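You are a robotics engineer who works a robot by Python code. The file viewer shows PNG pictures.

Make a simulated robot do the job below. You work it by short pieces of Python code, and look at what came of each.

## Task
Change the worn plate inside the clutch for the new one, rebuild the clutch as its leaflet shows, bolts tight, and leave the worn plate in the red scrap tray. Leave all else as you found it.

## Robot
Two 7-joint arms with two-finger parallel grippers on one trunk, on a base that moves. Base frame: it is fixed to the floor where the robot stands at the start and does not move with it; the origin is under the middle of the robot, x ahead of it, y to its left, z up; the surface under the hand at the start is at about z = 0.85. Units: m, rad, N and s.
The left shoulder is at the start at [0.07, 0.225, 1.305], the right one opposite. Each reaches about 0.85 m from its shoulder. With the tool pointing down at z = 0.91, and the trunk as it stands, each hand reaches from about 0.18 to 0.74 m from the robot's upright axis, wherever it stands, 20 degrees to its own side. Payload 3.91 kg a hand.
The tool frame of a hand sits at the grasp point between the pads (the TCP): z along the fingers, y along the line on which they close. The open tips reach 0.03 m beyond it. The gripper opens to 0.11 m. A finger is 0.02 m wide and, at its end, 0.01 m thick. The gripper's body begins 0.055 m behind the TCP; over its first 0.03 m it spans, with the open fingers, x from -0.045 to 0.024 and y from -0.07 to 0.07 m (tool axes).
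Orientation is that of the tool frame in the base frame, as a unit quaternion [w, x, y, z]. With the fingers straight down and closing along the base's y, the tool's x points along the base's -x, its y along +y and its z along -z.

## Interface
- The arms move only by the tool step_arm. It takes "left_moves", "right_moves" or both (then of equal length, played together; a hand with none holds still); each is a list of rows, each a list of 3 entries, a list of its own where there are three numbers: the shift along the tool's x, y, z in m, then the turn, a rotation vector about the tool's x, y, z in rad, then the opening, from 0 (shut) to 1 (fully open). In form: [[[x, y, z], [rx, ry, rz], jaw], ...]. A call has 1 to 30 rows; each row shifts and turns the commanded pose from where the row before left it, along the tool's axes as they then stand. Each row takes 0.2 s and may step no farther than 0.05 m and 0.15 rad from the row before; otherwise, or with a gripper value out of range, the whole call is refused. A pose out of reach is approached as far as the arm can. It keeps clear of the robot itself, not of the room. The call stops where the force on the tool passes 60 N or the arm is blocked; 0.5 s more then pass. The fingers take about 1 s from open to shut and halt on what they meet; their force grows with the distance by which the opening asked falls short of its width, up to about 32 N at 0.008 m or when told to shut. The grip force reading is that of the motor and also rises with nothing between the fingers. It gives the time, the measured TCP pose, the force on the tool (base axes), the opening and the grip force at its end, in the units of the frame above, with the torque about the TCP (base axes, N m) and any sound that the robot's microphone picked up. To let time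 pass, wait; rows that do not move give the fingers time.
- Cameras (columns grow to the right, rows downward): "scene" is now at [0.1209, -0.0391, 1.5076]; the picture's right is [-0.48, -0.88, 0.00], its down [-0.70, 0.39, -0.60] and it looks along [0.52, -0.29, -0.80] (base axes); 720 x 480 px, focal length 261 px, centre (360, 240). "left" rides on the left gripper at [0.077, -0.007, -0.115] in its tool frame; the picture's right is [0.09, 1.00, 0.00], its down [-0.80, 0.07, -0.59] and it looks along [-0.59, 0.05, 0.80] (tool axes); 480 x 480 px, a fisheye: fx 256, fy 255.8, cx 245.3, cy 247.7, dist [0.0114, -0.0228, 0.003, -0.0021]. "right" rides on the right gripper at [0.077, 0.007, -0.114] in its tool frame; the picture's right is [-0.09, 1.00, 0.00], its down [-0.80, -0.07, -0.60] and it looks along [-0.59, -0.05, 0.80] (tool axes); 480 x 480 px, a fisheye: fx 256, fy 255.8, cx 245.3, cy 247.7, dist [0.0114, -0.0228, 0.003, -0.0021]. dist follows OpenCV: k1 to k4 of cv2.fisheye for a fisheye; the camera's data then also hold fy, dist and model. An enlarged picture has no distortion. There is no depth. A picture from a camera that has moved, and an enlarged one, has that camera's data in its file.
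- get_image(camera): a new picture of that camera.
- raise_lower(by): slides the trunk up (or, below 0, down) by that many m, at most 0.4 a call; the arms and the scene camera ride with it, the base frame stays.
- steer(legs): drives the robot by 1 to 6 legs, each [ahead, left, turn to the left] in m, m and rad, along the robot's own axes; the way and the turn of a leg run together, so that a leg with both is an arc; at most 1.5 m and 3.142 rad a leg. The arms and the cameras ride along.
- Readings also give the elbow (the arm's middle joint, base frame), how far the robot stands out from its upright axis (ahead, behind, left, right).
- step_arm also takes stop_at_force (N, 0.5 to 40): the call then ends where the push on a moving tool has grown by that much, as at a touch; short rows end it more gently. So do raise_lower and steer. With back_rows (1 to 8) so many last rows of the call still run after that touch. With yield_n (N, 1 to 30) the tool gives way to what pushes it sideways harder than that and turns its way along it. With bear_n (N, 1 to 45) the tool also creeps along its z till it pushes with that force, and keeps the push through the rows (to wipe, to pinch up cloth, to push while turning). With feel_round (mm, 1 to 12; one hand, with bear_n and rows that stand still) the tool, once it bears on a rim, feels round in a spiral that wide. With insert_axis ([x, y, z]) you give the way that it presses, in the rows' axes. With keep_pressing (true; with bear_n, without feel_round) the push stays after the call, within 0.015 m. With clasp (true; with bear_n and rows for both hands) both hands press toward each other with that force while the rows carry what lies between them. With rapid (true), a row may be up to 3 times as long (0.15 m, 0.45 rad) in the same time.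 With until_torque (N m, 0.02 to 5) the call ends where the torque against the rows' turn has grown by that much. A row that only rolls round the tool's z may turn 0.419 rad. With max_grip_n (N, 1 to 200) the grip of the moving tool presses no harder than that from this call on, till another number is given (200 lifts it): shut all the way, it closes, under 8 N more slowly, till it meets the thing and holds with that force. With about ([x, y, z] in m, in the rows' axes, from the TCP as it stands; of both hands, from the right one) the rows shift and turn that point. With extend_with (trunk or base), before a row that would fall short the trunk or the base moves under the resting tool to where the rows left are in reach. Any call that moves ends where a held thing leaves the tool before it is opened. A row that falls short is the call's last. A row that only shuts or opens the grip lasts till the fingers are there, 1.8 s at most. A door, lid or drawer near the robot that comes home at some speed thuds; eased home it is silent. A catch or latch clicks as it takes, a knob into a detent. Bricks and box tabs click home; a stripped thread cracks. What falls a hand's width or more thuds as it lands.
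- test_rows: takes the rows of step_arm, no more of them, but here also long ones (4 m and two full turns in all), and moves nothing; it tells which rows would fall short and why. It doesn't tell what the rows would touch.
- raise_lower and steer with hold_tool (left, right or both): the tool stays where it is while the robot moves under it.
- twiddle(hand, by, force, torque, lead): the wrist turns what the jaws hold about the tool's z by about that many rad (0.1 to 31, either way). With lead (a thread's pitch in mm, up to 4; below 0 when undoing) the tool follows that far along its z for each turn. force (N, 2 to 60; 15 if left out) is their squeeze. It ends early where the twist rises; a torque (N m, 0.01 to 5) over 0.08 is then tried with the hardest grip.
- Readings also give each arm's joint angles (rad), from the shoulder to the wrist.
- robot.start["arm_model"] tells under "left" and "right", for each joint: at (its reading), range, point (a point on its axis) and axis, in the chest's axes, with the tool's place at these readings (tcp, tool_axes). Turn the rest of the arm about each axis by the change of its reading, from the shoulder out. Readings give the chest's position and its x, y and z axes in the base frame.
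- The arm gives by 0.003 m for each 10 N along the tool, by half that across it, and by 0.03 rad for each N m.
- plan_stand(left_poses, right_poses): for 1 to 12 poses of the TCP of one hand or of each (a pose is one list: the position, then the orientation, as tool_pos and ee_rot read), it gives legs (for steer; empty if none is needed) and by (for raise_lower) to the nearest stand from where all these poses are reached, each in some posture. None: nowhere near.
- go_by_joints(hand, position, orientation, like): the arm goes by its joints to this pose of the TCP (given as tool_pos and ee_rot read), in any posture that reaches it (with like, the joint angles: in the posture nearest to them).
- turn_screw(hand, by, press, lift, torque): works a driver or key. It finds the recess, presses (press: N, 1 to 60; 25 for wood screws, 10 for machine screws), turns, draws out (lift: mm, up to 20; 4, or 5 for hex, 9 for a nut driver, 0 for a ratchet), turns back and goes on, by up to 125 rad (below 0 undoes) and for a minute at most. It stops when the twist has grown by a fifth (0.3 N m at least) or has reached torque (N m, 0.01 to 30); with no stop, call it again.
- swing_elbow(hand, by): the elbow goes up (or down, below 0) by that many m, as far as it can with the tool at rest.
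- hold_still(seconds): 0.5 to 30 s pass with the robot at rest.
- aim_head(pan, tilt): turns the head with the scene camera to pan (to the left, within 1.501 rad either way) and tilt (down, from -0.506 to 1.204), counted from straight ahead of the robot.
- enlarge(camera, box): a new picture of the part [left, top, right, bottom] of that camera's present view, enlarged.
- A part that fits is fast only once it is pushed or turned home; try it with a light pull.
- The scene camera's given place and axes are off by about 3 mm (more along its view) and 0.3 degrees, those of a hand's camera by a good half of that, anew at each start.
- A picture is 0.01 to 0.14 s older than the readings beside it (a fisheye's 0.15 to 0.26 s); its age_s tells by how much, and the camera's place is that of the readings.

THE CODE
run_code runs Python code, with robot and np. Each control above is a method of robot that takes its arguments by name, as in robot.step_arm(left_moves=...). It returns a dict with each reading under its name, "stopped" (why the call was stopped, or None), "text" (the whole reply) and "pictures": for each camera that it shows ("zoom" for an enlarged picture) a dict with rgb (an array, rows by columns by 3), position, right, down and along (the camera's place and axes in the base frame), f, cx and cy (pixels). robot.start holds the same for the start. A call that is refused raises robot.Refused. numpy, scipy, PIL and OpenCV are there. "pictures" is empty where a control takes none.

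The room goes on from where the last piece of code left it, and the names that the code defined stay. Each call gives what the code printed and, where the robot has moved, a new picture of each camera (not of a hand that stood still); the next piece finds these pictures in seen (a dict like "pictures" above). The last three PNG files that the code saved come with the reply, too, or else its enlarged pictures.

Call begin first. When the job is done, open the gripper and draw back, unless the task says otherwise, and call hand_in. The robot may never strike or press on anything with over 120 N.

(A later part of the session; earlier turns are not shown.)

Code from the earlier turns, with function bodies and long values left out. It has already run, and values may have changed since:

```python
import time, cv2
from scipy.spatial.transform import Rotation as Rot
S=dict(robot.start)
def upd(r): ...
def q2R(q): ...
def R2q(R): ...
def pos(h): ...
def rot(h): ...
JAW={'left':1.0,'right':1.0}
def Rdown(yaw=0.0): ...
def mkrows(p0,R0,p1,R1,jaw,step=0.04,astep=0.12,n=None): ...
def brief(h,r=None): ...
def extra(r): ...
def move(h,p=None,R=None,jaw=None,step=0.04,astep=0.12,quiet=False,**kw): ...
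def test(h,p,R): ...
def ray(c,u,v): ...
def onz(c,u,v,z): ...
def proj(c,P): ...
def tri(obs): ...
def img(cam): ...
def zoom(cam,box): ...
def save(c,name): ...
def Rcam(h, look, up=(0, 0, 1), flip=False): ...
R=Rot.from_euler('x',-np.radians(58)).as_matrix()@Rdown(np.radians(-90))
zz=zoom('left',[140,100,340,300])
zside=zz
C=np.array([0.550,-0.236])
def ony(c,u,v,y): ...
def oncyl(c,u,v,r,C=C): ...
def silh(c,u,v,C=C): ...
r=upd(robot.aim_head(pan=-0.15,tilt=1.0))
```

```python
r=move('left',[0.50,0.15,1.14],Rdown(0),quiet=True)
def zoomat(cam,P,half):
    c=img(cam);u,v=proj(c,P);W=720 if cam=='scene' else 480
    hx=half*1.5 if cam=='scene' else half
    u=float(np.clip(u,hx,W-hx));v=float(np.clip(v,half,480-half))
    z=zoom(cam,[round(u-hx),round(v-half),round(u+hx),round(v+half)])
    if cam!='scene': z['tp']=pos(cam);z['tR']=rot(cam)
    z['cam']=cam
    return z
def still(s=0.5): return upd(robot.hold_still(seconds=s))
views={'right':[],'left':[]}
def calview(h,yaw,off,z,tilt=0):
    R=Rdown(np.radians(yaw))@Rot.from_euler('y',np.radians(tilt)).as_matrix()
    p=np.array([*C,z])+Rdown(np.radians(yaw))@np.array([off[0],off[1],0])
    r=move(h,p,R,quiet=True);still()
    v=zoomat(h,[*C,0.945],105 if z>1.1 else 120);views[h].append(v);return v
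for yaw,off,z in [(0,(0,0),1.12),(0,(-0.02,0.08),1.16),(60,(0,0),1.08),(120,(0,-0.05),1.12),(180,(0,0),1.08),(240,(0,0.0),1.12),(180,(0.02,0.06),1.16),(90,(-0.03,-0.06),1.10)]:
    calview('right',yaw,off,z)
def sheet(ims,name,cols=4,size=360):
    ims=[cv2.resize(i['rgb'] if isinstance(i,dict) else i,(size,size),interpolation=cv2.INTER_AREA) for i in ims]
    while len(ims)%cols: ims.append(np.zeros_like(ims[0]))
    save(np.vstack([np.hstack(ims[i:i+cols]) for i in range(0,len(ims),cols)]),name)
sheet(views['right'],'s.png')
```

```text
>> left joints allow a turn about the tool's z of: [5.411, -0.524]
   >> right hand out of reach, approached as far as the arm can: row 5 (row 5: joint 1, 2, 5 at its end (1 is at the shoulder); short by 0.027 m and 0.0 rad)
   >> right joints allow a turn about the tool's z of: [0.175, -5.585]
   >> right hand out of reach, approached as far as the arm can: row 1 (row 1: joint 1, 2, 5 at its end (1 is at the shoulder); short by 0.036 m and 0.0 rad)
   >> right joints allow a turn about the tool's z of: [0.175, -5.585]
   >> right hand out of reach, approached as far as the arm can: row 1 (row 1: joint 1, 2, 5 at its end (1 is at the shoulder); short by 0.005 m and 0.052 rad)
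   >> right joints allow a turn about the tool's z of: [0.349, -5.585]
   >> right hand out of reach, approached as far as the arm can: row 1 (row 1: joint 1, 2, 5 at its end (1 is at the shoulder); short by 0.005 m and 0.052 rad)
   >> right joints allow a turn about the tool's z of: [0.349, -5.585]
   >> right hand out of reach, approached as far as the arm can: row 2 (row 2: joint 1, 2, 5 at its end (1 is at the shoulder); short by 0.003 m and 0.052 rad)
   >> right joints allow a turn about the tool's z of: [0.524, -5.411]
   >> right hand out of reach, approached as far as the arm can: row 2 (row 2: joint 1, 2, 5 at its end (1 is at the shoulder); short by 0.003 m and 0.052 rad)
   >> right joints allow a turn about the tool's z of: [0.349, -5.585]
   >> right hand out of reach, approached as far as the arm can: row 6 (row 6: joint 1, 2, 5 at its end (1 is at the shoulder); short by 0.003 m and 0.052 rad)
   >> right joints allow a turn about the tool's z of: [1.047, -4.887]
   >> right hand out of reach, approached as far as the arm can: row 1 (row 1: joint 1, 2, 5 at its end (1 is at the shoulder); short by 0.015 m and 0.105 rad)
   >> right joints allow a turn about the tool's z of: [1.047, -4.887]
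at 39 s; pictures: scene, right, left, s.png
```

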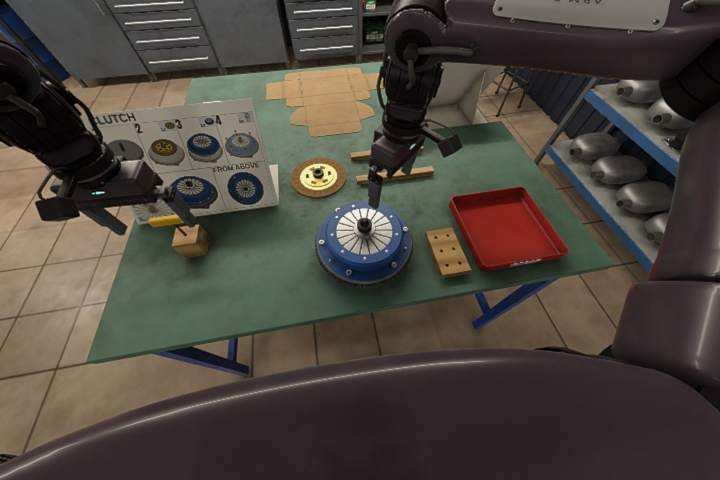

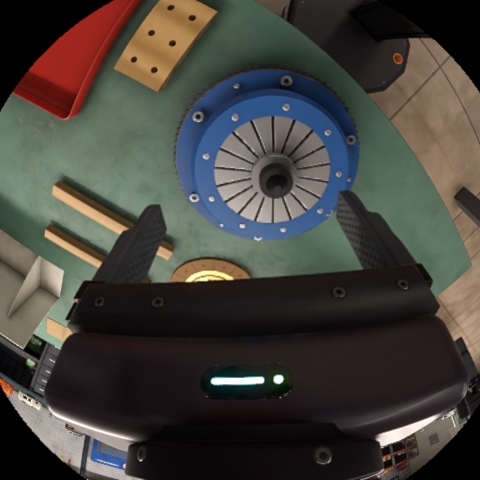

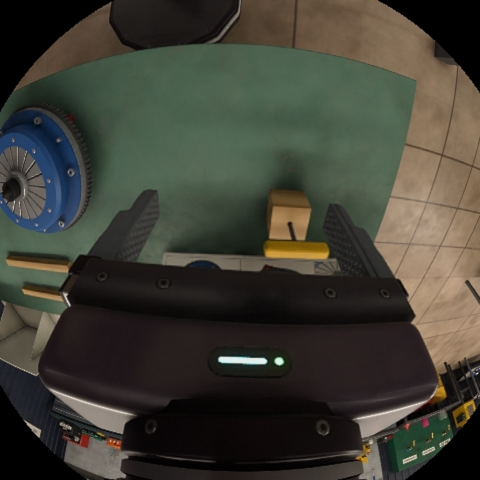

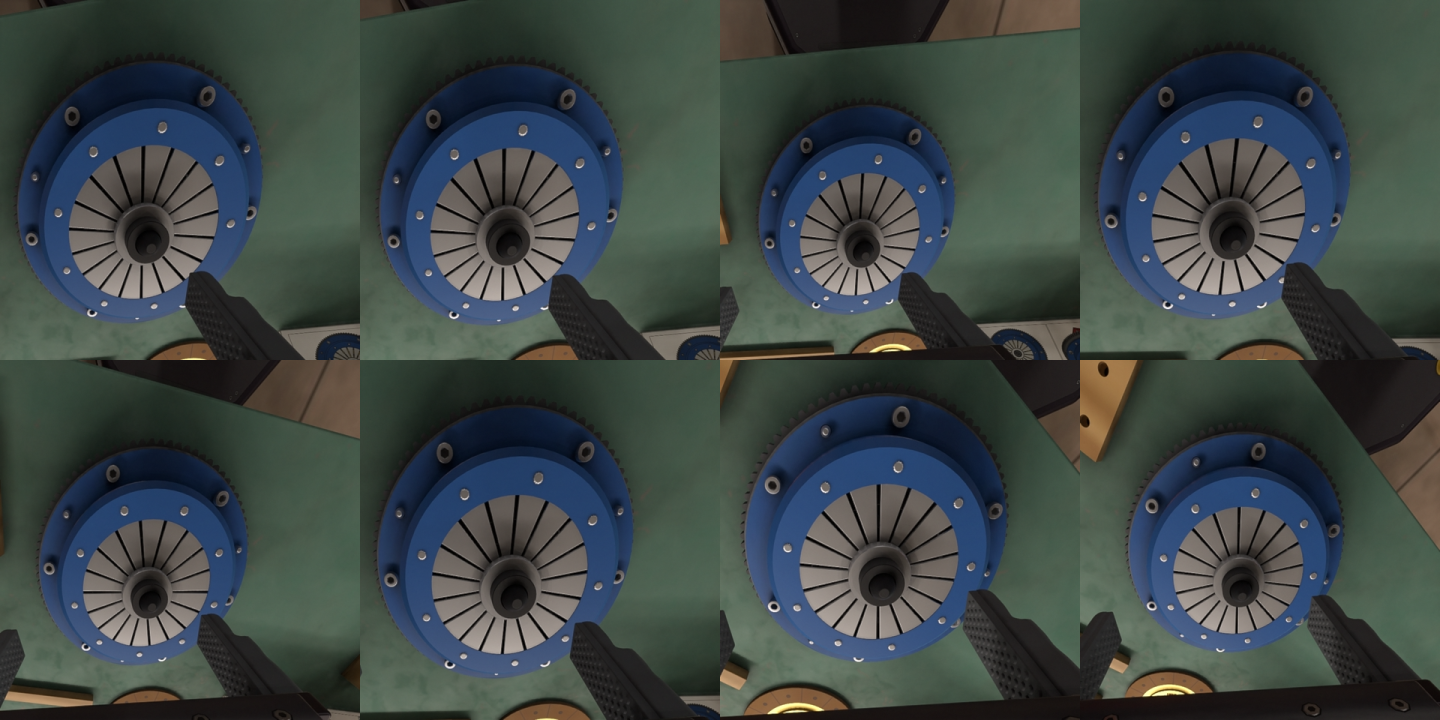

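```python
from scipy.optimize import least_squares
AM=robot.start['arm_model']
def fk(h,q,chest=None):
    m=AM[h];T=np.eye(4);pts=[];axs=[]
    for i in range(7):
        a=np.array(m['axis'][i]);a=a/np.linalg.norm(a);p=np.array(m['point'][i])
        pts.append(T[:3,:3]@p+T[:3,3]);axs.append(T[:3,:3]@a)
        Rr=Rot.from_rotvec(a*(q[i]-m['at'][i])).as_matrix();Ti=np.eye(4);Ti[:3,:3]=Rr;Ti[:3,3]=p-Rr@p;T=T@Ti
    p=T[:3,:3]@np.array(m['tcp'])+T[:3,3];R=T[:3,:3]@np.array(m['tool_axes']).T
    cp=np.array(S['chest position']) if chest is None else np.array(chest);cR=np.array(S['chest axes']).T
    return cp+cR@p,cR@R,np.array([cp+cR@x for x in pts])
def joints(h): return np.array(S[h+'_joint angles'])
def ik(h,p,R,q0,chest=None,w=0.02):
    rg=np.array(AM[h]['range']);mid=rg.mean(1);hw=(rg[:,1]-rg[:,0])/2
    def f(q):
        a,b,_=fk(h,q,chest)
        return np.r_[(a-p)*10,Rot.from_matrix(R.T@b).as_rotvec()*3,w*((q-mid)/hw)[:6]**4]
    s=least_squares(f,np.clip(q0,rg[:,0]+1e-3,rg[:,1]-1e-3),bounds=(rg[:,0],rg[:,1]),max_nfev=60)
    q=s.x;return q,np.linalg.norm(s.fun[:6]),np.minimum(q-rg[:,0],rg[:,1]-q)[:6].min()
for h in('left','right'): print(fk(h,joints(h))[0],pos(h),joints(h))
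rng=np.random.default_rng(0)
for dz in (0,0.12):
  ch=np.array(S['chest position'])+[0,0,dz]
  for h,p in [('right',[0.55,-0.236,1.10]),('right',[0.45,-0.18,0.93]),('left',[0.45,-0.29,1.06]),('left',[0.65,-0.29,1.06])]:
    sols=[]
    for k in range(6):
        rg=np.array(AM[h]['range']);q,e,m=ik(h,np.array(p),Rdown(0),rng.uniform(rg[:,0],rg[:,1]),ch)
        if e<0.02 and not any(np.abs(q-s[0]).max()<0.2 for s in sols): sols.append((q,m))
    for q,m in sols: print(dz,h,p,q.round(2),'margin %.2f'%m,'elbow',fk(h,q,ch)[2][3].round(2))
```

```text
[0.49745452 0.15265499 1.14106016] [0.5015 0.1504 1.1398] [ 2.419  0.967 -2.318  1.909 -1.415  0.408  2.365]
[ 0.54039001 -0.29023535  1.12951621] [ 0.5434 -0.2921  1.1271] [-1.15   2.55   1.3    1.73  -1.443  0.339  1.925]
0 right [0.55, -0.236, 1.1] [ 2.14  0.31 -2.15  1.66 -1.14  0.5   2.87] margin 0.33 elbow [ 0.37 -0.46  1.45]
0 right [0.45, -0.18, 0.93] [ 1.93  0.05 -2.36  1.83 -0.74  0.17 -3.  ] margin 0.20 elbow [ 0.41 -0.38  1.4 ]
0 right [0.45, -0.18, 0.93] [ 0.11  0.02 -0.63  1.87  0.22 -1.95  0.43] margin 0.06 elbow [ 0.17 -0.38  1.01]
0 right [0.45, -0.18, 0.93] [ 1.47  0.31 -1.82  1.74 -1.31 -0.14  3.  ] margin 0.16 elbow [ 0.41 -0.45  1.27]
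0 left [0.45, -0.29, 1.06] [ 2.01 -0.24 -1.96  1.47 -1.12  0.47 -2.98] margin 0.16 elbow [ 0.38 -0.02  1.42]
0.12 right [0.55, -0.236, 1.1] [ 1.79  0.33 -2.09  1.57 -1.13  0.21  2.81] margin 0.34 elbow [ 0.41 -0.46  1.48]
0.12 right [0.45, -0.18, 0.93] [ 1.24  0.24 -1.93  1.47 -1.1  -0.28  2.8 ] margin 0.36 elbow [ 0.4  -0.43  1.32]
0.12 left [0.45, -0.29, 1.06] [ 0.35 -0.26 -0.92  1.46  0.39 -1.9   0.56] margin 0.11 elbow [ 0.23 -0.02  1.16]
0.12 left [0.45, -0.29, 1.06] [ 1.39 -0.21 -1.71  1.22 -1.42 -0.13  3.  ] margin 0.05 elbow [ 0.41 -0.01  1.37]
at 39 s; pictures: none, as the robot has not moved
```

```python
r=upd(robot.raise_lower(by=0.11));brief('right');brief('left')
q,e,m=ik('right',np.array([0.55,-0.33,1.20]),Rdown(np.radians(45)),np.array([1.9,0.5,-2.1,1.6,-1.1,0.3,2.0]));print(q,e,m)
r=upd(robot.go_by_joints(hand='right',position=[0.55,-0.33,1.20],orientation=R2q(Rdown(np.radians(45))),like=[float(x) for x in q]));print(r['text'])
```

```text
right t 40.7 pos [0.5434, -0.2927, 1.2358] z [ 0.013  0.038 -0.999] yaw 44.1 F [-0.5, -1.0, 0.1] T [-0.03, 0.02, 0.0] w 0.11 gf 0.1 stopped None
left t 40.7 pos [0.5011, 0.1499, 1.2491] z [ 0.004  0.002 -1.   ] yaw -0.3 F [0.0, 0.8, -0.6] T [-0.01, 0.0, 0.04] w 0.1103 gf 0.0 stopped None
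[ 2.13886144  0.56413538 -2.19820377  1.74212845 -1.19207085  0.41589575
  1.89601751] 8.253946721338632e-05 0.2740091464147616
time: 47.8
left_tool_pos: [0.5011, 0.1502, 1.2501]
left_ee_rot: [0.003, 0.003, 1.0, 0.001]
left_force: [-0.6, 0.1, -0.8]
left_ft_torque: [0.01, -0.02, 0.01]
left_gripper_width: 0.1103
left_finger_force: 0.1
left_joint angles: [2.429, 0.962, -2.332, 1.913, -1.405, 0.412, 2.367]
left_elbow: [0.2502, 0.3027, 1.5435]
right_tool_pos: [0.5497, -0.3303, 1.2006]
right_ee_rot: [-0.001, -0.383, 0.924, -0.002]
right_force: [-0.5, 1.4, 0.0]
right_ft_torque: [0.01, 0.01, 0.02]
right_gripper_width: 0.11
right_finger_force: 0.1
right_joint angles: [2.093, 0.593, -2.115, 1.747, -1.264, 0.375, 1.881]
right_elbow: [0.3527, -0.5367, 1.5346]
trunk travel left (down, up): [-0.91, 0.03]
robot x, y, heading: [0.0518, -0.1625, 0.003]
stands out: [0.556, 0.265, 0.544, 0.455]
chest position: [0.0568, -0.1593, 1.415]
chest axes: [[1.0, 0.0035, -0.0041], [-0.0035, 1.0, -0.0006], [0.0041, 0.0007, 1.0]]
head pan, tilt: [-0.152, 1.002]
at 48 s; pictures: scene, right, left
```

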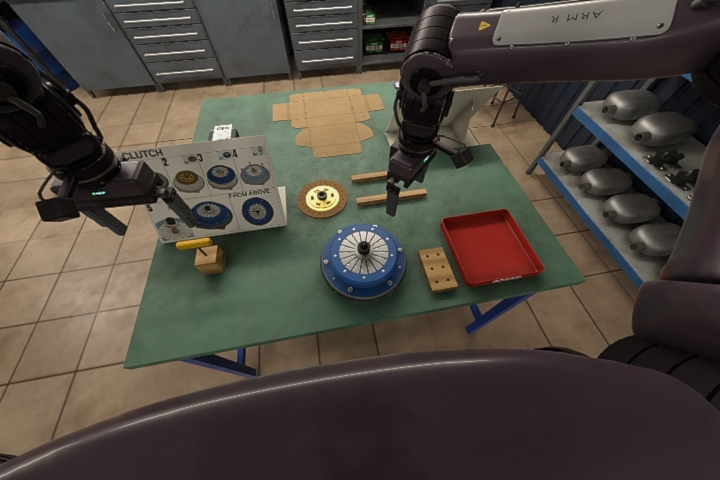

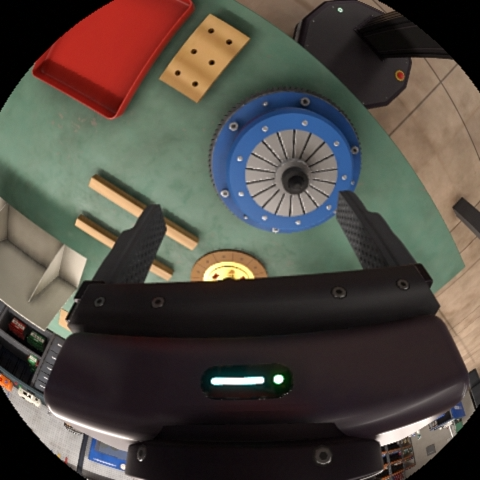

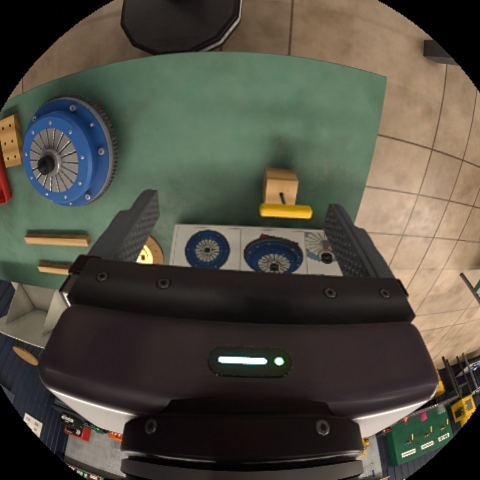

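```python
def extra(r):
    keys=('time:','left_','right_','trunk travel','robot x','stands out','chest ','head pan','left joints allow','right joints allow')
    for l in r['text'].split('\n'):
        if not l.startswith(keys) and not l.startswith('at '): print('   >>',l)
views={'right':[],'left':[]}
for yaw,off,z in [(10,(0,0),1.12),(10,(-0.02,0.06),1.16),(70,(0,0),1.08),(130,(0,-0.05),1.12),(190,(0,0),1.08),(250,(0,0.0),1.12),(180,(0.02,0.06),1.16),(90,(-0.03,-0.06),1.10)]:
    calview('right',yaw,off,z)
r=move('right',[0.50,-0.50,1.15],Rdown(np.radians(60)))
for yaw,off,z in [(-10,(0,0),1.12),(-10,(-0.02,0.06),1.16),(-70,(0,0),1.08),(-130,(0,0.05),1.12),(-190,(0,0),1.08),(-250,(0,0.0),1.12),(-180,(0.02,-0.06),1.16),(-90,(-0.03,0.06),1.10)]:
    calview('left',yaw,off,z)
r=move('left',[0.52,0.10,1.15],Rdown(np.radians(-90)))
sheet(views['right']+views['left'],'s.png',4,300)
```

```text
right t 73.3 pos [0.4996, -0.5011, 1.1506] z [ 0.006 -0.003 -1.   ] yaw 60.1 F [1.0, -0.1, 0.9] T [-0.04, 0.03, 0.0] w 0.11 gf 0.1 stopped None
   >> left hand out of reach, approached as far as the arm can: row 13 (row 13: the arm would meet the robot's body; short by 0.003 m and 0.035 rad)
left t 101.0 pos [0.5196, 0.1013, 1.1504] z [ 0.004  0.001 -1.   ] yaw -90.2 F [0.5, -0.2, -0.9] T [-0.01, -0.04, 0.02] w 0.1103 gf 0.0 stopped None
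at 101 s; pictures: scene, right, left, s.png
```

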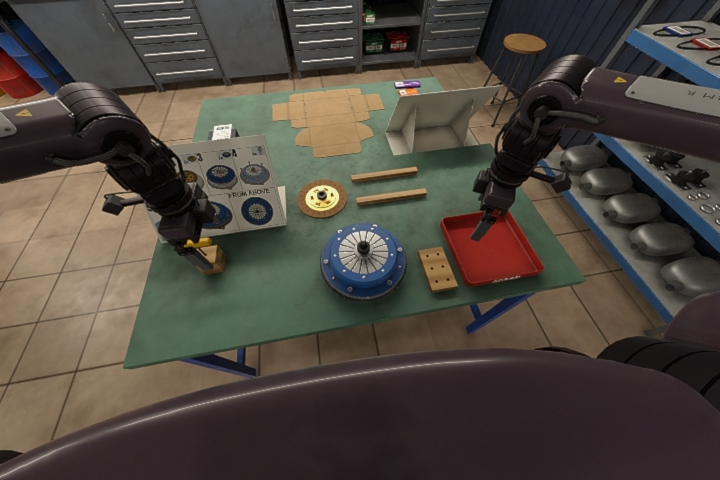

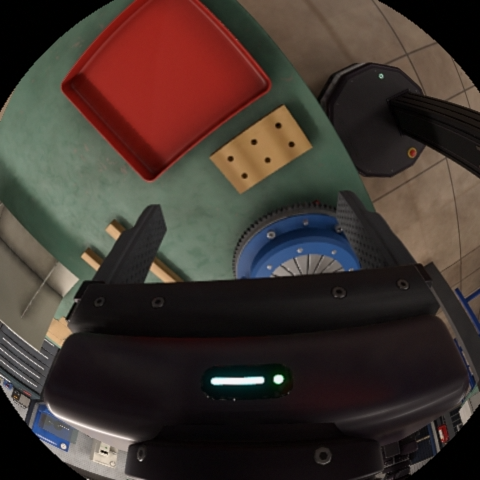

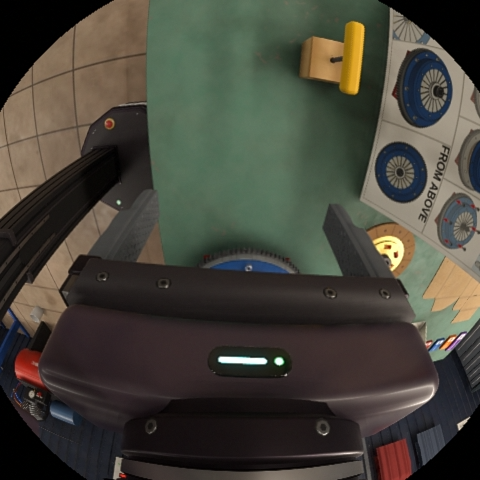

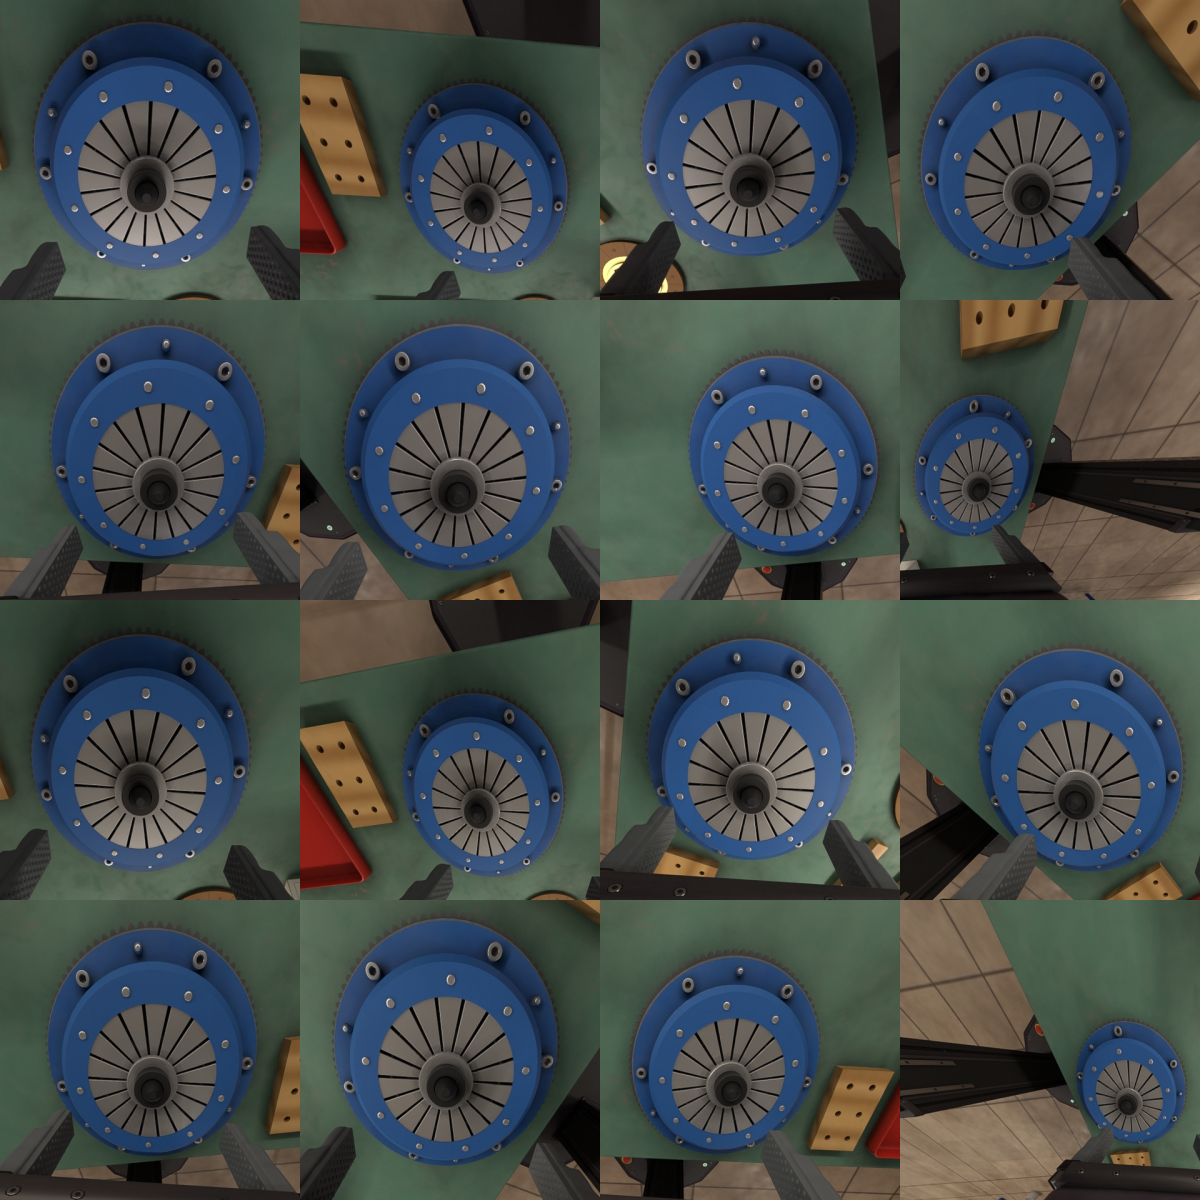

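```python
def blob(c,P,rad_m=0.0055):
    uv=proj(c,P);d=(P-c['position'])@c['along'];rp=max(6,rad_m*c['f']/d)
    rgb=c['rgb'].astype(float);H,W=rgb.shape[:2]
    bl=(rgb[...,2]-rgb[...,0])/(rgb[...,2]+rgb[...,0]+10)
    yy,xx=np.mgrid[:H,:W]
    for it in range(4):
        rr=np.hypot(xx-uv[0],yy-uv[1]);ring=(rr>rp)&(rr<rp+2);
        if ring.sum()<10: return None
        b=np.median(bl[ring]);w=np.clip((b-bl)/b*1.0,0,1)*(rr<=rp);w=(w>0.5)*1.0
        if w.sum()<8: return None
        uv=np.array([(w*xx).sum(),(w*yy).sum()])/w.sum()
    if b<0.25 or (bl[ring]<0.5*b).mean()>0.05: return None
    return uv+0.5
def ringpts(cx,cy,a0,r,z,n): 
    a=a0+np.arange(n)*2*np.pi/n;return np.stack([cx+r*np.cos(a),cy+r*np.sin(a),np.full(n,z)],1)
riv0=ringpts(0.550,-0.236,np.radians(91.7),0.0837,0.947,9)
obs=[]
for h in views:
    for vi,c in enumerate(views[h]):
        for k in range(9):
            uv=blob(c,riv0[k])
            if uv is not None: obs.append((h,vi,k,uv))
print(len(obs))
def corr(c,x):
    # x: shift and turn in the camera's own axes
    M=np.stack([c['right'],c['down'],c['along']],1);d=dict(c)
    d['position']=c['position']+M@x[:3];M2=M@Rot.from_rotvec(x[3:]).as_matrix()
    d['right'],d['down'],d['along']=M2.T;return d
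def res(x,prior=True):
    pts=ringpts(*x[:5],9);out=[]
    cs={h:[corr(c,x[5:11] if h=='left' else x[11:17]) for c in views[h]] for h in views}
    for h,vi,k,uv in obs: out+=list(proj(cs[h][vi],pts[k])-uv)
    if prior: out+=list(x[5:8]/0.002)+list(x[8:11]/0.004)+list(x[11:14]/0.002)+list(x[14:17]/0.004)
    return np.array(out)
x0=np.r_[0.550,-0.236,np.radians(91.7),0.0837,0.947,np.zeros(12)]
print('before',res(x0,False).std())
s=least_squares(res,x0,loss='soft_l1',x_scale=0.001);x=s.x
print(x[:5],np.degrees(x[2]));print(x[5:11],x[11:17]);rr=res(x,False).reshape(-1,2);print('after',rr.std())
for h in views:
    for vi in range(8):
        m=[i for i,o in enumerate(obs) if o[0]==h and o[1]==vi];print(h,vi,len(m),rr[m].mean(0).round(2),rr[m].std(0).round(2))
```

```text
110
before 5.349367633109082
[ 0.55298696 -0.23991936  1.60908966  0.08440847  0.94242096] 92.19404614474733
[ 0.00131571  0.00126091 -0.00204768 -0.00141656  0.00105374 -0.00253007] [-0.00236784 -0.00026932  0.00480238 -0.00123127  0.00050255 -0.0068741 ]
after 1.0214954459522678
right 0 9 [1.49 1.24] [0.31 0.35]
right 1 9 [0.09 0.17] [0.27 0.12]
right 2 9 [-0.03  0.1 ] [0.18 0.31]
right 3 3 [-0.65 -0.22] [0.12 0.08]
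code15:42: RuntimeWarning: Mean of empty slice.
  m=[i for i,o in enumerate(obs) if o[0]==h and o[1]==vi];print(h,vi,len(m),rr[m].mean(0).round(2),rr[m].std(0).round(2))
numpy/_core/_methods.py:136: RuntimeWarning: invalid value encountered in divide
  ret = um.true_divide(
numpy/_core/_methods.py:222: RuntimeWarning: Degrees of freedom <= 0 for slice
  ret = _var(a, axis=axis, dtype=dtype, out=out, ddof=ddof,
numpy/_core/_methods.py:180: RuntimeWarning: invalid value encountered in divide
  arrmean = um.true_divide(arrmean, div, out=arrmean,
numpy/_core/_methods.py:211: RuntimeWarning: invalid value encountered in divide
  ret = um.true_divide(
right 4 0 [nan nan] [nan nan]
right 5 9 [-0.59 -1.04] [0.49 0.59]
right 6 0 [nan nan] [nan nan]
right 7 8 [-1.03 -0.75] [0.17 0.08]
left 0 6 [ 2.6  -0.76] [0.28 0.44]
left 1 9 [-1.69 -0.36] [0.28 0.15]
left 2 9 [-0.53  0.29] [0.33 0.31]
left 3 9 [0.62 0.27] [0.08 0.08]
left 4 9 [-0.09 -0.36] [0.26 0.29]
left 5 7 [ 0.59 -0.85] [0.25 0.32]
left 6 7 [-0.31  2.57] [0.19 0.35]
left 7 7 [-0.31  1.52] [0.17 0.17]
at 101 s; pictures: none, as the robot has not moved
```

```python
import warnings;warnings.filterwarnings('ignore')
for rep in range(2):
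    riv0=ringpts(*x[:5],9);obs=[]
    for h in views:
        for vi,c in enumerate(views[h]):
            cc=corr(c,x[5:11] if h=='left' else x[11:17])
            for k in range(9):
                uv=blob(cc,riv0[k])
                if uv is not None: obs.append((h,vi,k,uv))
    s=least_squares(res,x,loss='soft_l1',x_scale=0.001);x=s.x
print(len(obs),x[:5],np.degrees(x[2]));print(x[5:11].round(4),x[11:17].round(4));rr=res(x,False).reshape(-1,2);print('after',rr.std())
for h in views:
    for vi in range(8):
        c=views[h][vi]
        m=[i for i,o in enumerate(obs) if o[0]==h and o[1]==vi]
        # per-view centre estimate
        cc=corr(c,x[5:11] if h=='left' else x[11:17]);pts=ringpts(*x[:5],9)
        d=np.array([onz(cc,*obs[i][3],x[4])-pts[obs[i][2]] for i in m]).mean(0)
        print(h,vi,len(m),rr[m].mean(0).round(2),rr[m].std(0).round(2),(d[:2]*1000).round(1),(c['tR'].T@(c['position']-c['tp'])).round(4),(c['tR'].T@c['along']).round(4))
```

```text
141 [ 0.55277819 -0.24025482  1.60583282  0.08463426  0.942798  ] 92.00744305981127
[ 0.0015  0.0021 -0.0033 -0.0011  0.0005 -0.0003] [-0.0029 -0.0007  0.0032 -0.0033 -0.0002 -0.0045]
after 1.1237976886592536
right 0 9 [1.67 1.59] [0.42 0.52] [-0.9 -1.2] [ 0.0773  0.0058 -0.1144] [-0.5927 -0.0517  0.8037]
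right 1 9 [0.35 0.64] [0.29 0.09] [-0.5 -0.3] [ 0.0779  0.0058 -0.113 ] [-0.5919 -0.0497  0.8045]
right 2 9 [0.72 0.29] [0.38 0.49] [ 0.4 -0.3] [ 0.0777  0.0055 -0.1142] [-0.5935 -0.0486  0.8034]
right 3 8 [-0.07 -0.23] [0.11 0.25] [-0.2  0.1] [ 0.0771  0.0063 -0.1136] [-0.5913 -0.0526  0.8047]
right 4 9 [-1.3  -1.05] [0.29 0.26] [-0.6 -0.9] [ 0.0758  0.0074 -0.1136] [-0.5921 -0.0534  0.804 ]
right 5 9 [-0.06  0.32] [0.29 0.19] [0.1 0.2] [ 0.0765  0.008  -0.1132] [-0.5934 -0.0534  0.8032]
right 6 9 [-0.69 -1.19] [0.23 0.35] [-0.9 -0.4] [ 0.0775  0.0078 -0.1136] [-0.5948 -0.0517  0.8022]
right 7 9 [-0.79 -0.63] [0.11 0.06] [-1.   0.8] [ 0.0782  0.0071 -0.1144] [-0.5937 -0.0532  0.803 ]
left 0 9 [ 1.9  -1.33] [0.4  0.45] [ 0.7 -1.3] [ 0.0758 -0.0085 -0.1129] [-0.5926  0.0533  0.8037]
left 1 9 [-2.24 -0.38] [0.26 0.13] [0.5 2. ] [ 0.0773 -0.0054 -0.1136] [-0.5921  0.0536  0.8042]
left 2 9 [-1.31  0.37] [0.43 0.39] [0.8 0.6] [ 0.0769 -0.0052 -0.1131] [-0.5922  0.0538  0.804 ]
left 3 9 [0.56 0.9 ] [0.21 0.26] [0.1 0.7] [ 0.0778 -0.0057 -0.1143] [-0.5935  0.0511  0.8033]
left 4 9 [ 0.04 -0.26] [0.12 0.15] [-0.2  0. ] [ 0.0777 -0.0068 -0.1144] [-0.593   0.052   0.8035]
left 5 9 [ 0.69 -1.19] [0.23 0.41] [0.1 0.8] [ 0.0774 -0.0072 -0.1145] [-0.5912  0.0531  0.8047]
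left 6 9 [-0.4  2.4] [0.17 0.41] [1.8 0. ] [ 0.0797 -0.0065 -0.1139] [-0.5933  0.0541  0.8032]
left 7 7 [-0.47  1.92] [0.12 0.23] [1.  2.2] [ 0.0779 -0.0054 -0.1119] [-0.5894  0.0489  0.8064]
at 101 s; pictures: none, as the robot has not moved
```

```python
MN={}
for h in views:
    MN[h]=(np.mean([c['tR'].T@(c['position']-c['tp']) for c in views[h]],0),Rot.from_matrix([c['tR'].T@np.stack([c['right'],c['down'],c['along']],1) for c in views[h]]).mean().as_matrix())
print(MN)
def viatool(c,w=1.0):
    h=c['cam'];d=dict(c);p=c['tp']+c['tR']@MN[h][0];M=c['tR']@MN[h][1]
    M0=np.stack([c['right'],c['down'],c['along']],1)
    d['position']=c['position']*(1-w)+w*p;M=M0@Rot.from_rotvec(w*Rot.from_matrix(M0.T@M).as_rotvec()).as_matrix()
    d['right'],d['down'],d['along']=M.T;return d
views0=views
for w in (0,0.5,1):
    views={h:[viatool(c,w) for c in views0[h]] for h in views0}
    s=least_squares(res,x,x_scale=0.001);print(w,s.x[:5].round(4),s.x[5:11].round(4),s.x[11:].round(4),res(s.x,False).std())
views=views0
for i in range(3):
    still();brief('right');c=img('right');print(c['position'],c['along'],S['robot x, y, heading'],S['chest position'])
```

```text
{'right': (array([ 0.07725786,  0.00668731, -0.1137439 ]), array([[-8.72280583e-02, -8.00529393e-01, -5.92911424e-01],
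       [ 9.96188355e-01, -7.01953227e-02, -5.17820296e-02],
       [-1.66572071e-04, -5.95168302e-01,  8.03601060e-01]])), 'left': (array([ 0.07755596, -0.00632822, -0.11358632]), array([[ 8.73548145e-02, -8.01078231e-01, -5.92150998e-01],
       [ 9.96177028e-01,  6.98391724e-02,  5.24768495e-02],
       [-6.82726061e-04, -5.94471327e-01,  8.04116518e-01]]))}
0 [ 0.5528 -0.2403  1.6048  0.0849  0.942 ] [ 0.0017  0.0015 -0.0037 -0.0031 -0.0006  0.0002] [-0.003  -0.001   0.0031 -0.0039 -0.0001 -0.0029] 1.11292614243672
0.5 [ 0.5526 -0.2401  1.6051  0.0847  0.9424] [ 0.0013  0.0022 -0.0033 -0.001   0.0005  0.0001] [-0.0033 -0.      0.0036 -0.0009  0.0006 -0.0026] 0.7659637988346543
1 [ 0.5525 -0.2399  1.6055  0.0846  0.9428] [ 0.0009  0.0031 -0.0031  0.0012  0.0016 -0.0001] [-0.0035  0.0011  0.0039  0.0021  0.0014 -0.0022] 0.753589987391545
right t 101.5 pos [0.4992, -0.5012, 1.1492] z [ 0.007 -0.    -1.   ] yaw 60.0 F [-0.4, 0.7, -0.1] T [-0.01, 0.0, -0.02] w 0.11 gf 0.0 stopped None
[ 0.4532 -0.5663  1.2636] [ 0.347   0.4854 -0.8025] [0.0518, -0.1625, 0.003] [0.0554, -0.1599, 1.4126]
right t 102.0 pos [0.4994, -0.5013, 1.1491] z [ 0.007 -0.    -1.   ] yaw 60.0 F [-0.3, 0.3, 0.1] T [0.02, -0.01, -0.01] w 0.11 gf 0.1 stopped None
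[ 0.4534 -0.5664  1.2636] [ 0.347   0.4854 -0.8025] [0.0518, -0.1625, 0.003] [0.0555, -0.16, 1.4126]
right t 102.6 pos [0.4994, -0.5013, 1.1491] z [ 0.007 -0.    -1.   ] yaw 60.0 F [-0.4, -0.2, 0.7] T [-0.02, 0.01, 0.02] w 0.11 gf 0.1 stopped None
[ 0.4534 -0.5664  1.2636] [ 0.347   0.4854 -0.8025] [0.0518, -0.1625, 0.003] [0.0555, -0.16, 1.4126]
at 103 s; pictures: scene
```

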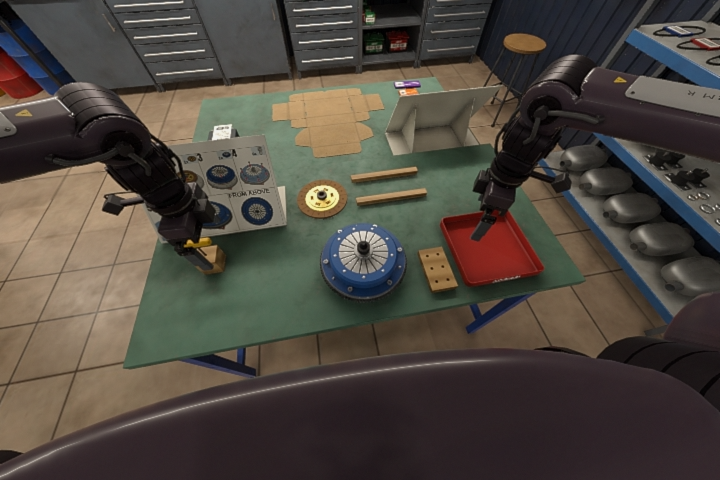

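```python
views={h:[viatool(c,0.75) for c in views0[h]] for h in views0}
def res2(y):
    out=[]
    cs={h:[corr(c,y[8:14] if h=='left' else y[14:20]) for c in views[h]] for h in views}
    pts={'left':ringpts(y[0],y[1],y[6],y[7],y[2],9),'right':ringpts(y[3],y[4],y[6],y[7],y[5],9)}
    for h,vi,k,uv in obs: out+=list((proj(cs[h][vi],pts[h][k])-uv)/3)
    out+=list(y[8:11]/0.002)+list(y[11:14]/0.003)+list(y[14:17]/0.002)+list(y[17:20]/0.003)+list((y[:3]-y[3:6])/0.002)
    return np.array(out)
y0=np.r_[x[0],x[1],x[4],x[0],x[1],x[4],x[2],x[3],x[5:]]
s=least_squares(res2,y0,x_scale=0.001);y=s.x;print(y[:8].round(4),np.degrees(y[6]));print(y[8:14].round(4),y[14:].round(4),(s.fun[:-15]*3).std())
CAL={'left':y[8:14],'right':y[14:20]}
def cal(c):
    if c.get('cam','scene')=='scene' or c.get('caled'): return c
    d=corr(viatool(c,0.75),CAL[c['cam']]);d['caled']=True;return d
def hz(cam,P,half=60):
    # calibrated enlarged picture round a point
    c=img(cam);c['cam']=cam
    if cam!='scene': c['tp']=pos(cam);c['tR']=rot(cam)
    u,v=proj(cal(c),P);W=720 if cam=='scene' else 480;hx=half*1.5 if cam=='scene' else half
    u=float(np.clip(u,hx,W-hx));v=float(np.clip(v,half,480-half))
    z=zoom(cam,[round(u-hx),round(v-half),round(u+hx),round(v+half)]);z['cam']=cam
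    if cam!='scene': z['tp']=pos(cam);z['tR']=rot(cam)
    return cal(z)
def full(cam):
    c=img(cam);c['cam']=cam
    if cam!='scene': c['tp']=pos(cam);c['tR']=rot(cam)
    return cal(c)
def draw(c,pts=(),circles=(),scale=1,lines=()):
    im=cv2.resize(c['rgb'],None,fx=scale,fy=scale,interpolation=cv2.INTER_CUBIC).copy()
    def px(P): return np.round((proj(c,P)*scale-0.5)*16).astype(np.int32)
    for P in pts:
        u,v=px(np.array(P));cv2.line(im,(int(u-64),int(v)),(int(u+64),int(v)),(0,255,0),1,cv2.LINE_AA,4);cv2.line(im,(int(u),int(v-64)),(int(u),int(v+64)),(0,255,0),1,cv2.LINE_AA,4)
    for P,r in circles:
        cv2.polylines(im,[px(ringpts(P[0],P[1],0,r,P[2],72))],True,(255,60,60),1,cv2.LINE_AA,4)
    for L in lines: cv2.polylines(im,[px(np.array(L))],False,(0,255,255),1,cv2.LINE_AA,4)
    return im
C=(y[0:2]+y[3:5])/2;A0=y[6]
B=ringpts(*C,A0,0.1145,0.916,6)
ims=[]
for h,vi in(('right',0),('right',4),('left',2),('left',5)):
    c=cal(views0[h][vi]);tips=[c['tp']+c['tR']@np.array([a,b,0.03]) for a in(-0.01,0.01) for b in (-0.055,0.055)]
    ims.append(draw(c,tips,[(b,0.0065) for b in B]+[([*C,0.908],0.126),([*C,0.936],0.1005)],1.5))
sheet(ims,'s.png',2,720)
```

```text
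[ 0.5526 -0.2398  0.9408  0.5524 -0.2401  0.9429  1.6039  0.0847] 91.89948919162845
[ 0.0012  0.0013 -0.0017 -0.0005  0.0005  0.0006] [-0.0029  0.0005  0.0028 -0.0008 -0.0009 -0.0014] 0.6974507949836436
at 103 s; pictures: s.png
```

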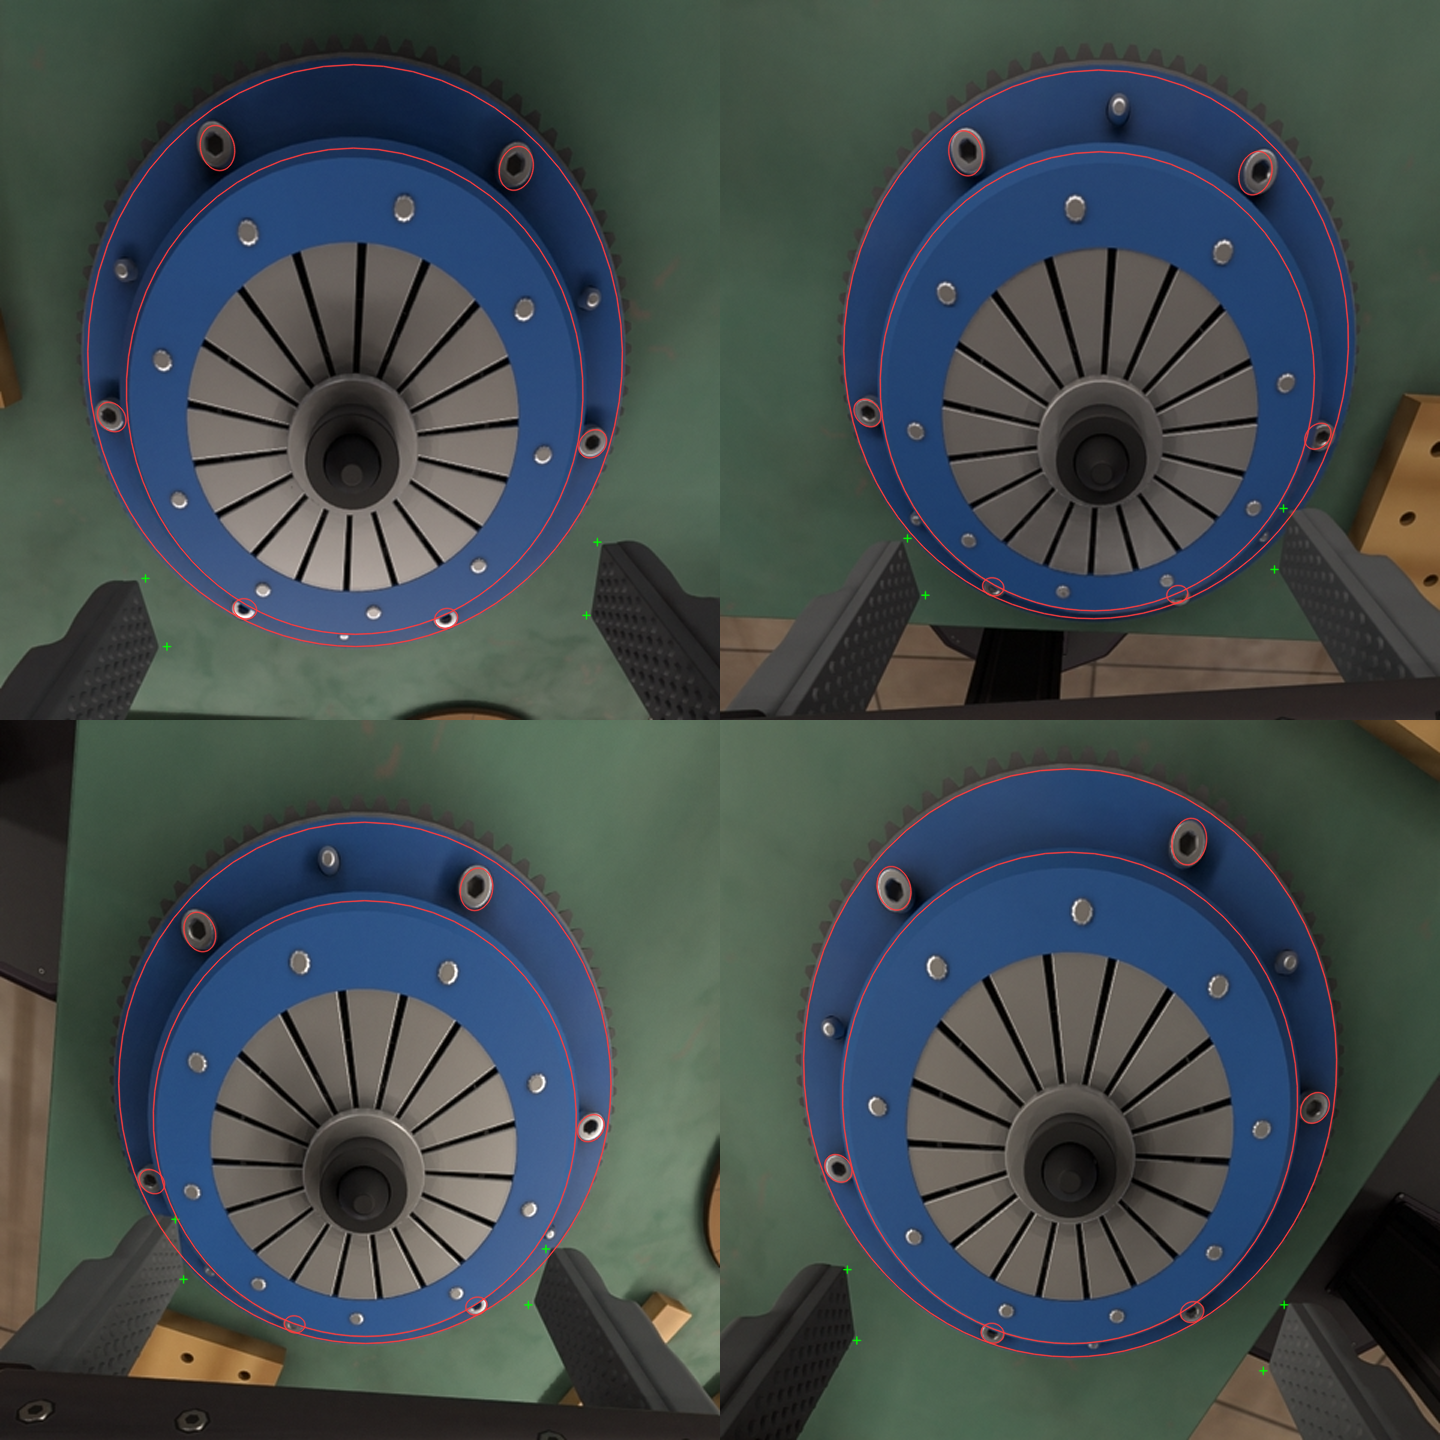

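```python
def grip(h,w,n=1,**kw):
    JAW[h]=float(np.clip(w/0.11,0,1))
    r=upd(robot.step_arm(**{h+'_moves':[[[0,0,0],[0,0,0],JAW[h]]]*n},**kw));extra(r);return r
def goto(h,p,R=None,tol=0.0008,n=2,**kw):
    # move, then trim the rest
    if R is None: R=rot(h)
    r=move(h,p,R,quiet=True,**kw)
    for i in range(n):
        if r['stopped']: break
        if np.linalg.norm(pos(h)-p)<tol and Rot.from_matrix(rot(h).T@R).magnitude()<0.008: break
        r=move(h,p,R,quiet=True)
    brief(h);return r
def down(h,d,F=4,step=0.003,**kw):
    r=move(h,pos(h)+[0,0,-d],step=step,stop_at_force=F,quiet=True,**kw);brief(h);return r
r=move('right',[0.67,-0.46,0.93],Rdown(np.radians(90)),jaw=0.1)
r=move('right',[0.67,-0.46,0.895],Rdown(np.radians(90)))
r=down('right',0.03,3,0.002);print(r['text'])
r=move('right',[0.67,-0.46,1.05])
r=move('right',[C[0]+0.03,C[1]-0.079,1.05],Rdown(np.radians(90)))
r=move('right',[C[0]+0.0,C[1]-0.085,0.985],Rdown(np.radians(90)))
r=down('right',0.025,3,0.002)
r=move('right',pos('right')+[0,0,0.08])
r=goto('right',np.array([*C,1.04]),Rdown(np.radians(90)),jaw=0.6)
z=hz('right',[*C,0.965],60);save(draw(z,[],[([*C,0.970],0.0185),([*C,0.953],0.028),([*C,0.985],0.004)],1.5),'s.png')
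```

```text
right t 104.8 pos [0.6708, -0.4588, 0.9302] z [-0.001 -0.001 -1.   ] yaw 90.2 F [-0.5, 1.2, -0.4] T [0.0, -0.01, -0.01] w 0.0115 gf 0.0 stopped None
right t 105.6 pos [0.6711, -0.4603, 0.8936] z [-0.001 -0.001 -1.   ] yaw 90.2 F [0.4, -0.2, 0.0] T [-0.03, -0.02, 0.0] w 0.0115 gf 0.0 stopped None
   >> right hand out of reach, approached as far as the arm can: row 7 (row 7: joint 3 at its end (1 is at the shoulder); short by 0.004 m and 0.0 rad)
right t 107.4 pos [0.6695, -0.4611, 0.8823] z [-0.004  0.007 -1.   ] yaw 90.2 F [0.1, -0.4, -0.6] T [-0.03, -0.01, -0.03] w 0.0115 gf 0.0 stopped None
time: 107.4
left_tool_pos: [0.5192, 0.1022, 1.1492]
left_ee_rot: [0.001, 0.708, 0.707, 0.003]
left_force: [-0.6, 0.2, 0.0]
left_ft_torque: [-0.04, -0.02, 0.02]
left_gripper_width: 0.1103
left_finger_force: 0.1
left_joint angles: [2.004, 0.892, -2.131, 1.861, -1.283, 0.185, 0.916]
left_elbow: [0.3057, 0.2894, 1.489]
right_tool_pos: [0.6695, -0.4611, 0.8823]
right_ee_rot: [-0.001, 0.708, -0.706, -0.004]
right_force: [0.1, -0.4, -0.6]
right_ft_torque: [-0.03, -0.01, -0.03]
right_gripper_width: 0.0115
right_finger_force: 0.0
right_joint angles: [1.124, 0.11, -2.553, 0.159, -0.693, 0.777, 0.674]
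right_elbow: [0.3856, -0.405, 1.2714]
right hand out of reach, approached as far as the arm can: row 7 (row 7: joint 3 at its end (1 is at the shoulder); short by 0.004 m and 0.0 rad)
right joints allow a turn about the tool's z of: [2.269, -3.665]
trunk travel left (down, up): [-0.91, 0.03]
robot x, y, heading: [0.0518, -0.1625, 0.003]
stands out: [0.674, 0.265, 0.527, 0.407]
chest position: [0.0571, -0.1584, 1.4152]
chest axes: [[1.0, 0.0036, -0.0048], [-0.0036, 1.0, -0.0005], [0.0048, 0.0005, 1.0]]
head pan, tilt: [-0.152, 1.002]
right t 108.9 pos [0.6669, -0.4583, 1.0511] z [-0.003  0.006 -1.   ] yaw 90.0 F [-0.3, 0.2, 0.0] T [0.01, 0.01, -0.02] w 0.0115 gf 0.1 stopped None
right t 111.1 pos [0.582, -0.3163, 1.0498] z [ 0.007  0.001 -1.   ] yaw 90.0 F [-0.1, -0.8, 0.3] T [-0.01, 0.01, -0.01] w 0.0115 gf 0.2 stopped None
right t 112.0 pos [0.5519, -0.328, 0.9856] z [-0.006  0.    -1.   ] yaw 90.0 F [-0.7, 0.4, -0.5] T [0.01, -0.03, 0.0] w 0.0115 gf 0.1 stopped None
   >> stopped in row 9 (right hand): the force on the tool changed by as much as was asked; the commanded pose now lies on the row's line, as far along as the tool got
right t 114.3 pos [0.5539, -0.328, 0.9727] z [-0.004  0.001 -1.   ] yaw 89.8 F [-0.1, -0.1, -1.0] T [0.02, -0.02, -0.01] w 0.0115 gf 0.1 stopped stopped in row 9 (right hand): the force on the tool changed by as much as was asked; the commanded pose now lies on the row's line, as far along as the tool got
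right t 115.3 pos [0.5545, -0.3263, 1.0521] z [-0.004  0.001 -1.   ] yaw 89.8 F [-0.1, -0.5, -0.1] T [-0.01, 0.02, 0.02] w 0.0115 gf 0.1 stopped None
right t 117.7 pos [0.5534, -0.2399, 1.039] z [ 0.006  0.    -1.   ] yaw 90.0 F [0.1, 0.6, 1.3] T [-0.01, 0.01, 0.02] w 0.0659 gf 0.0 stopped None
at 118 s; pictures: scene, right, s.png
```

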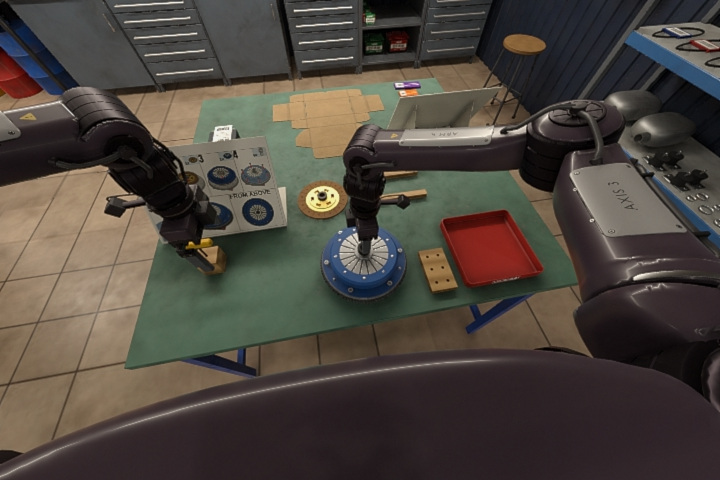

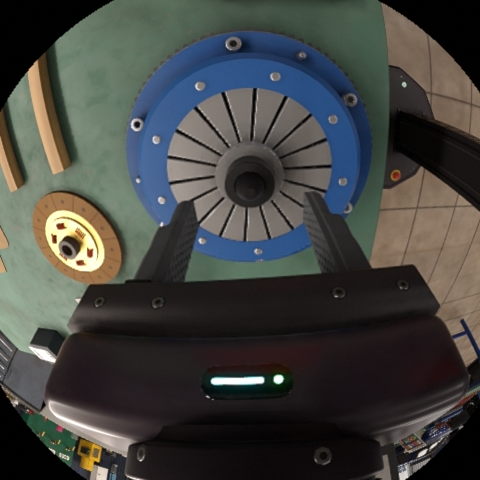

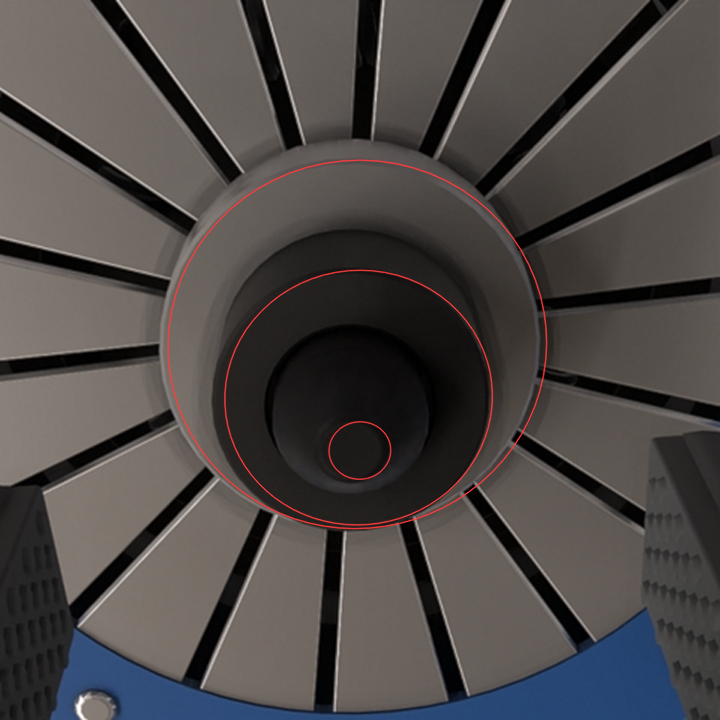

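```python
r=goto('right',np.array([C[0]+0.0005,C[1],0.987]),Rdown(np.radians(90)),stop_at_force=6)
r=grip('right',0.0,max_grip_n=20);still();brief('right')
F0=np.array(S['right_force'])
r=move('right',pos('right')+[0,0,0.012],step=0.004,stop_at_force=15);still(1);brief('right')
```

```text
right t 120.2 pos [0.5526, -0.2402, 0.9869] z [ 0.004  0.001 -1.   ] yaw 90.0 F [0.4, 0.7, 0.1] T [-0.02, -0.03, 0.02] w 0.0659 gf 0.0 stopped None
right t 122.5 pos [0.553, -0.2402, 0.987] z [ 0.    -0.006 -1.   ] yaw 90.5 F [-0.6, 0.4, -0.3] T [0.04, -0.03, 0.01] w 0.0374 gf 18.0 stopped None
right t 123.7 pos [0.5519, -0.2403, 0.9978] z [ 0.    -0.006 -1.   ] yaw 90.5 F [-0.1, -0.2, -1.9] T [0.01, 0.01, 0.02] w 0.0374 gf 17.8 stopped None
right t 124.7 pos [0.552, -0.2403, 0.9977] z [ 0.    -0.006 -1.   ] yaw 90.5 F [-0.1, 0.1, -1.1] T [0.0, -0.01, -0.06] w 0.0374 gf 17.6 stopped None
at 125 s; pictures: scene, right
```

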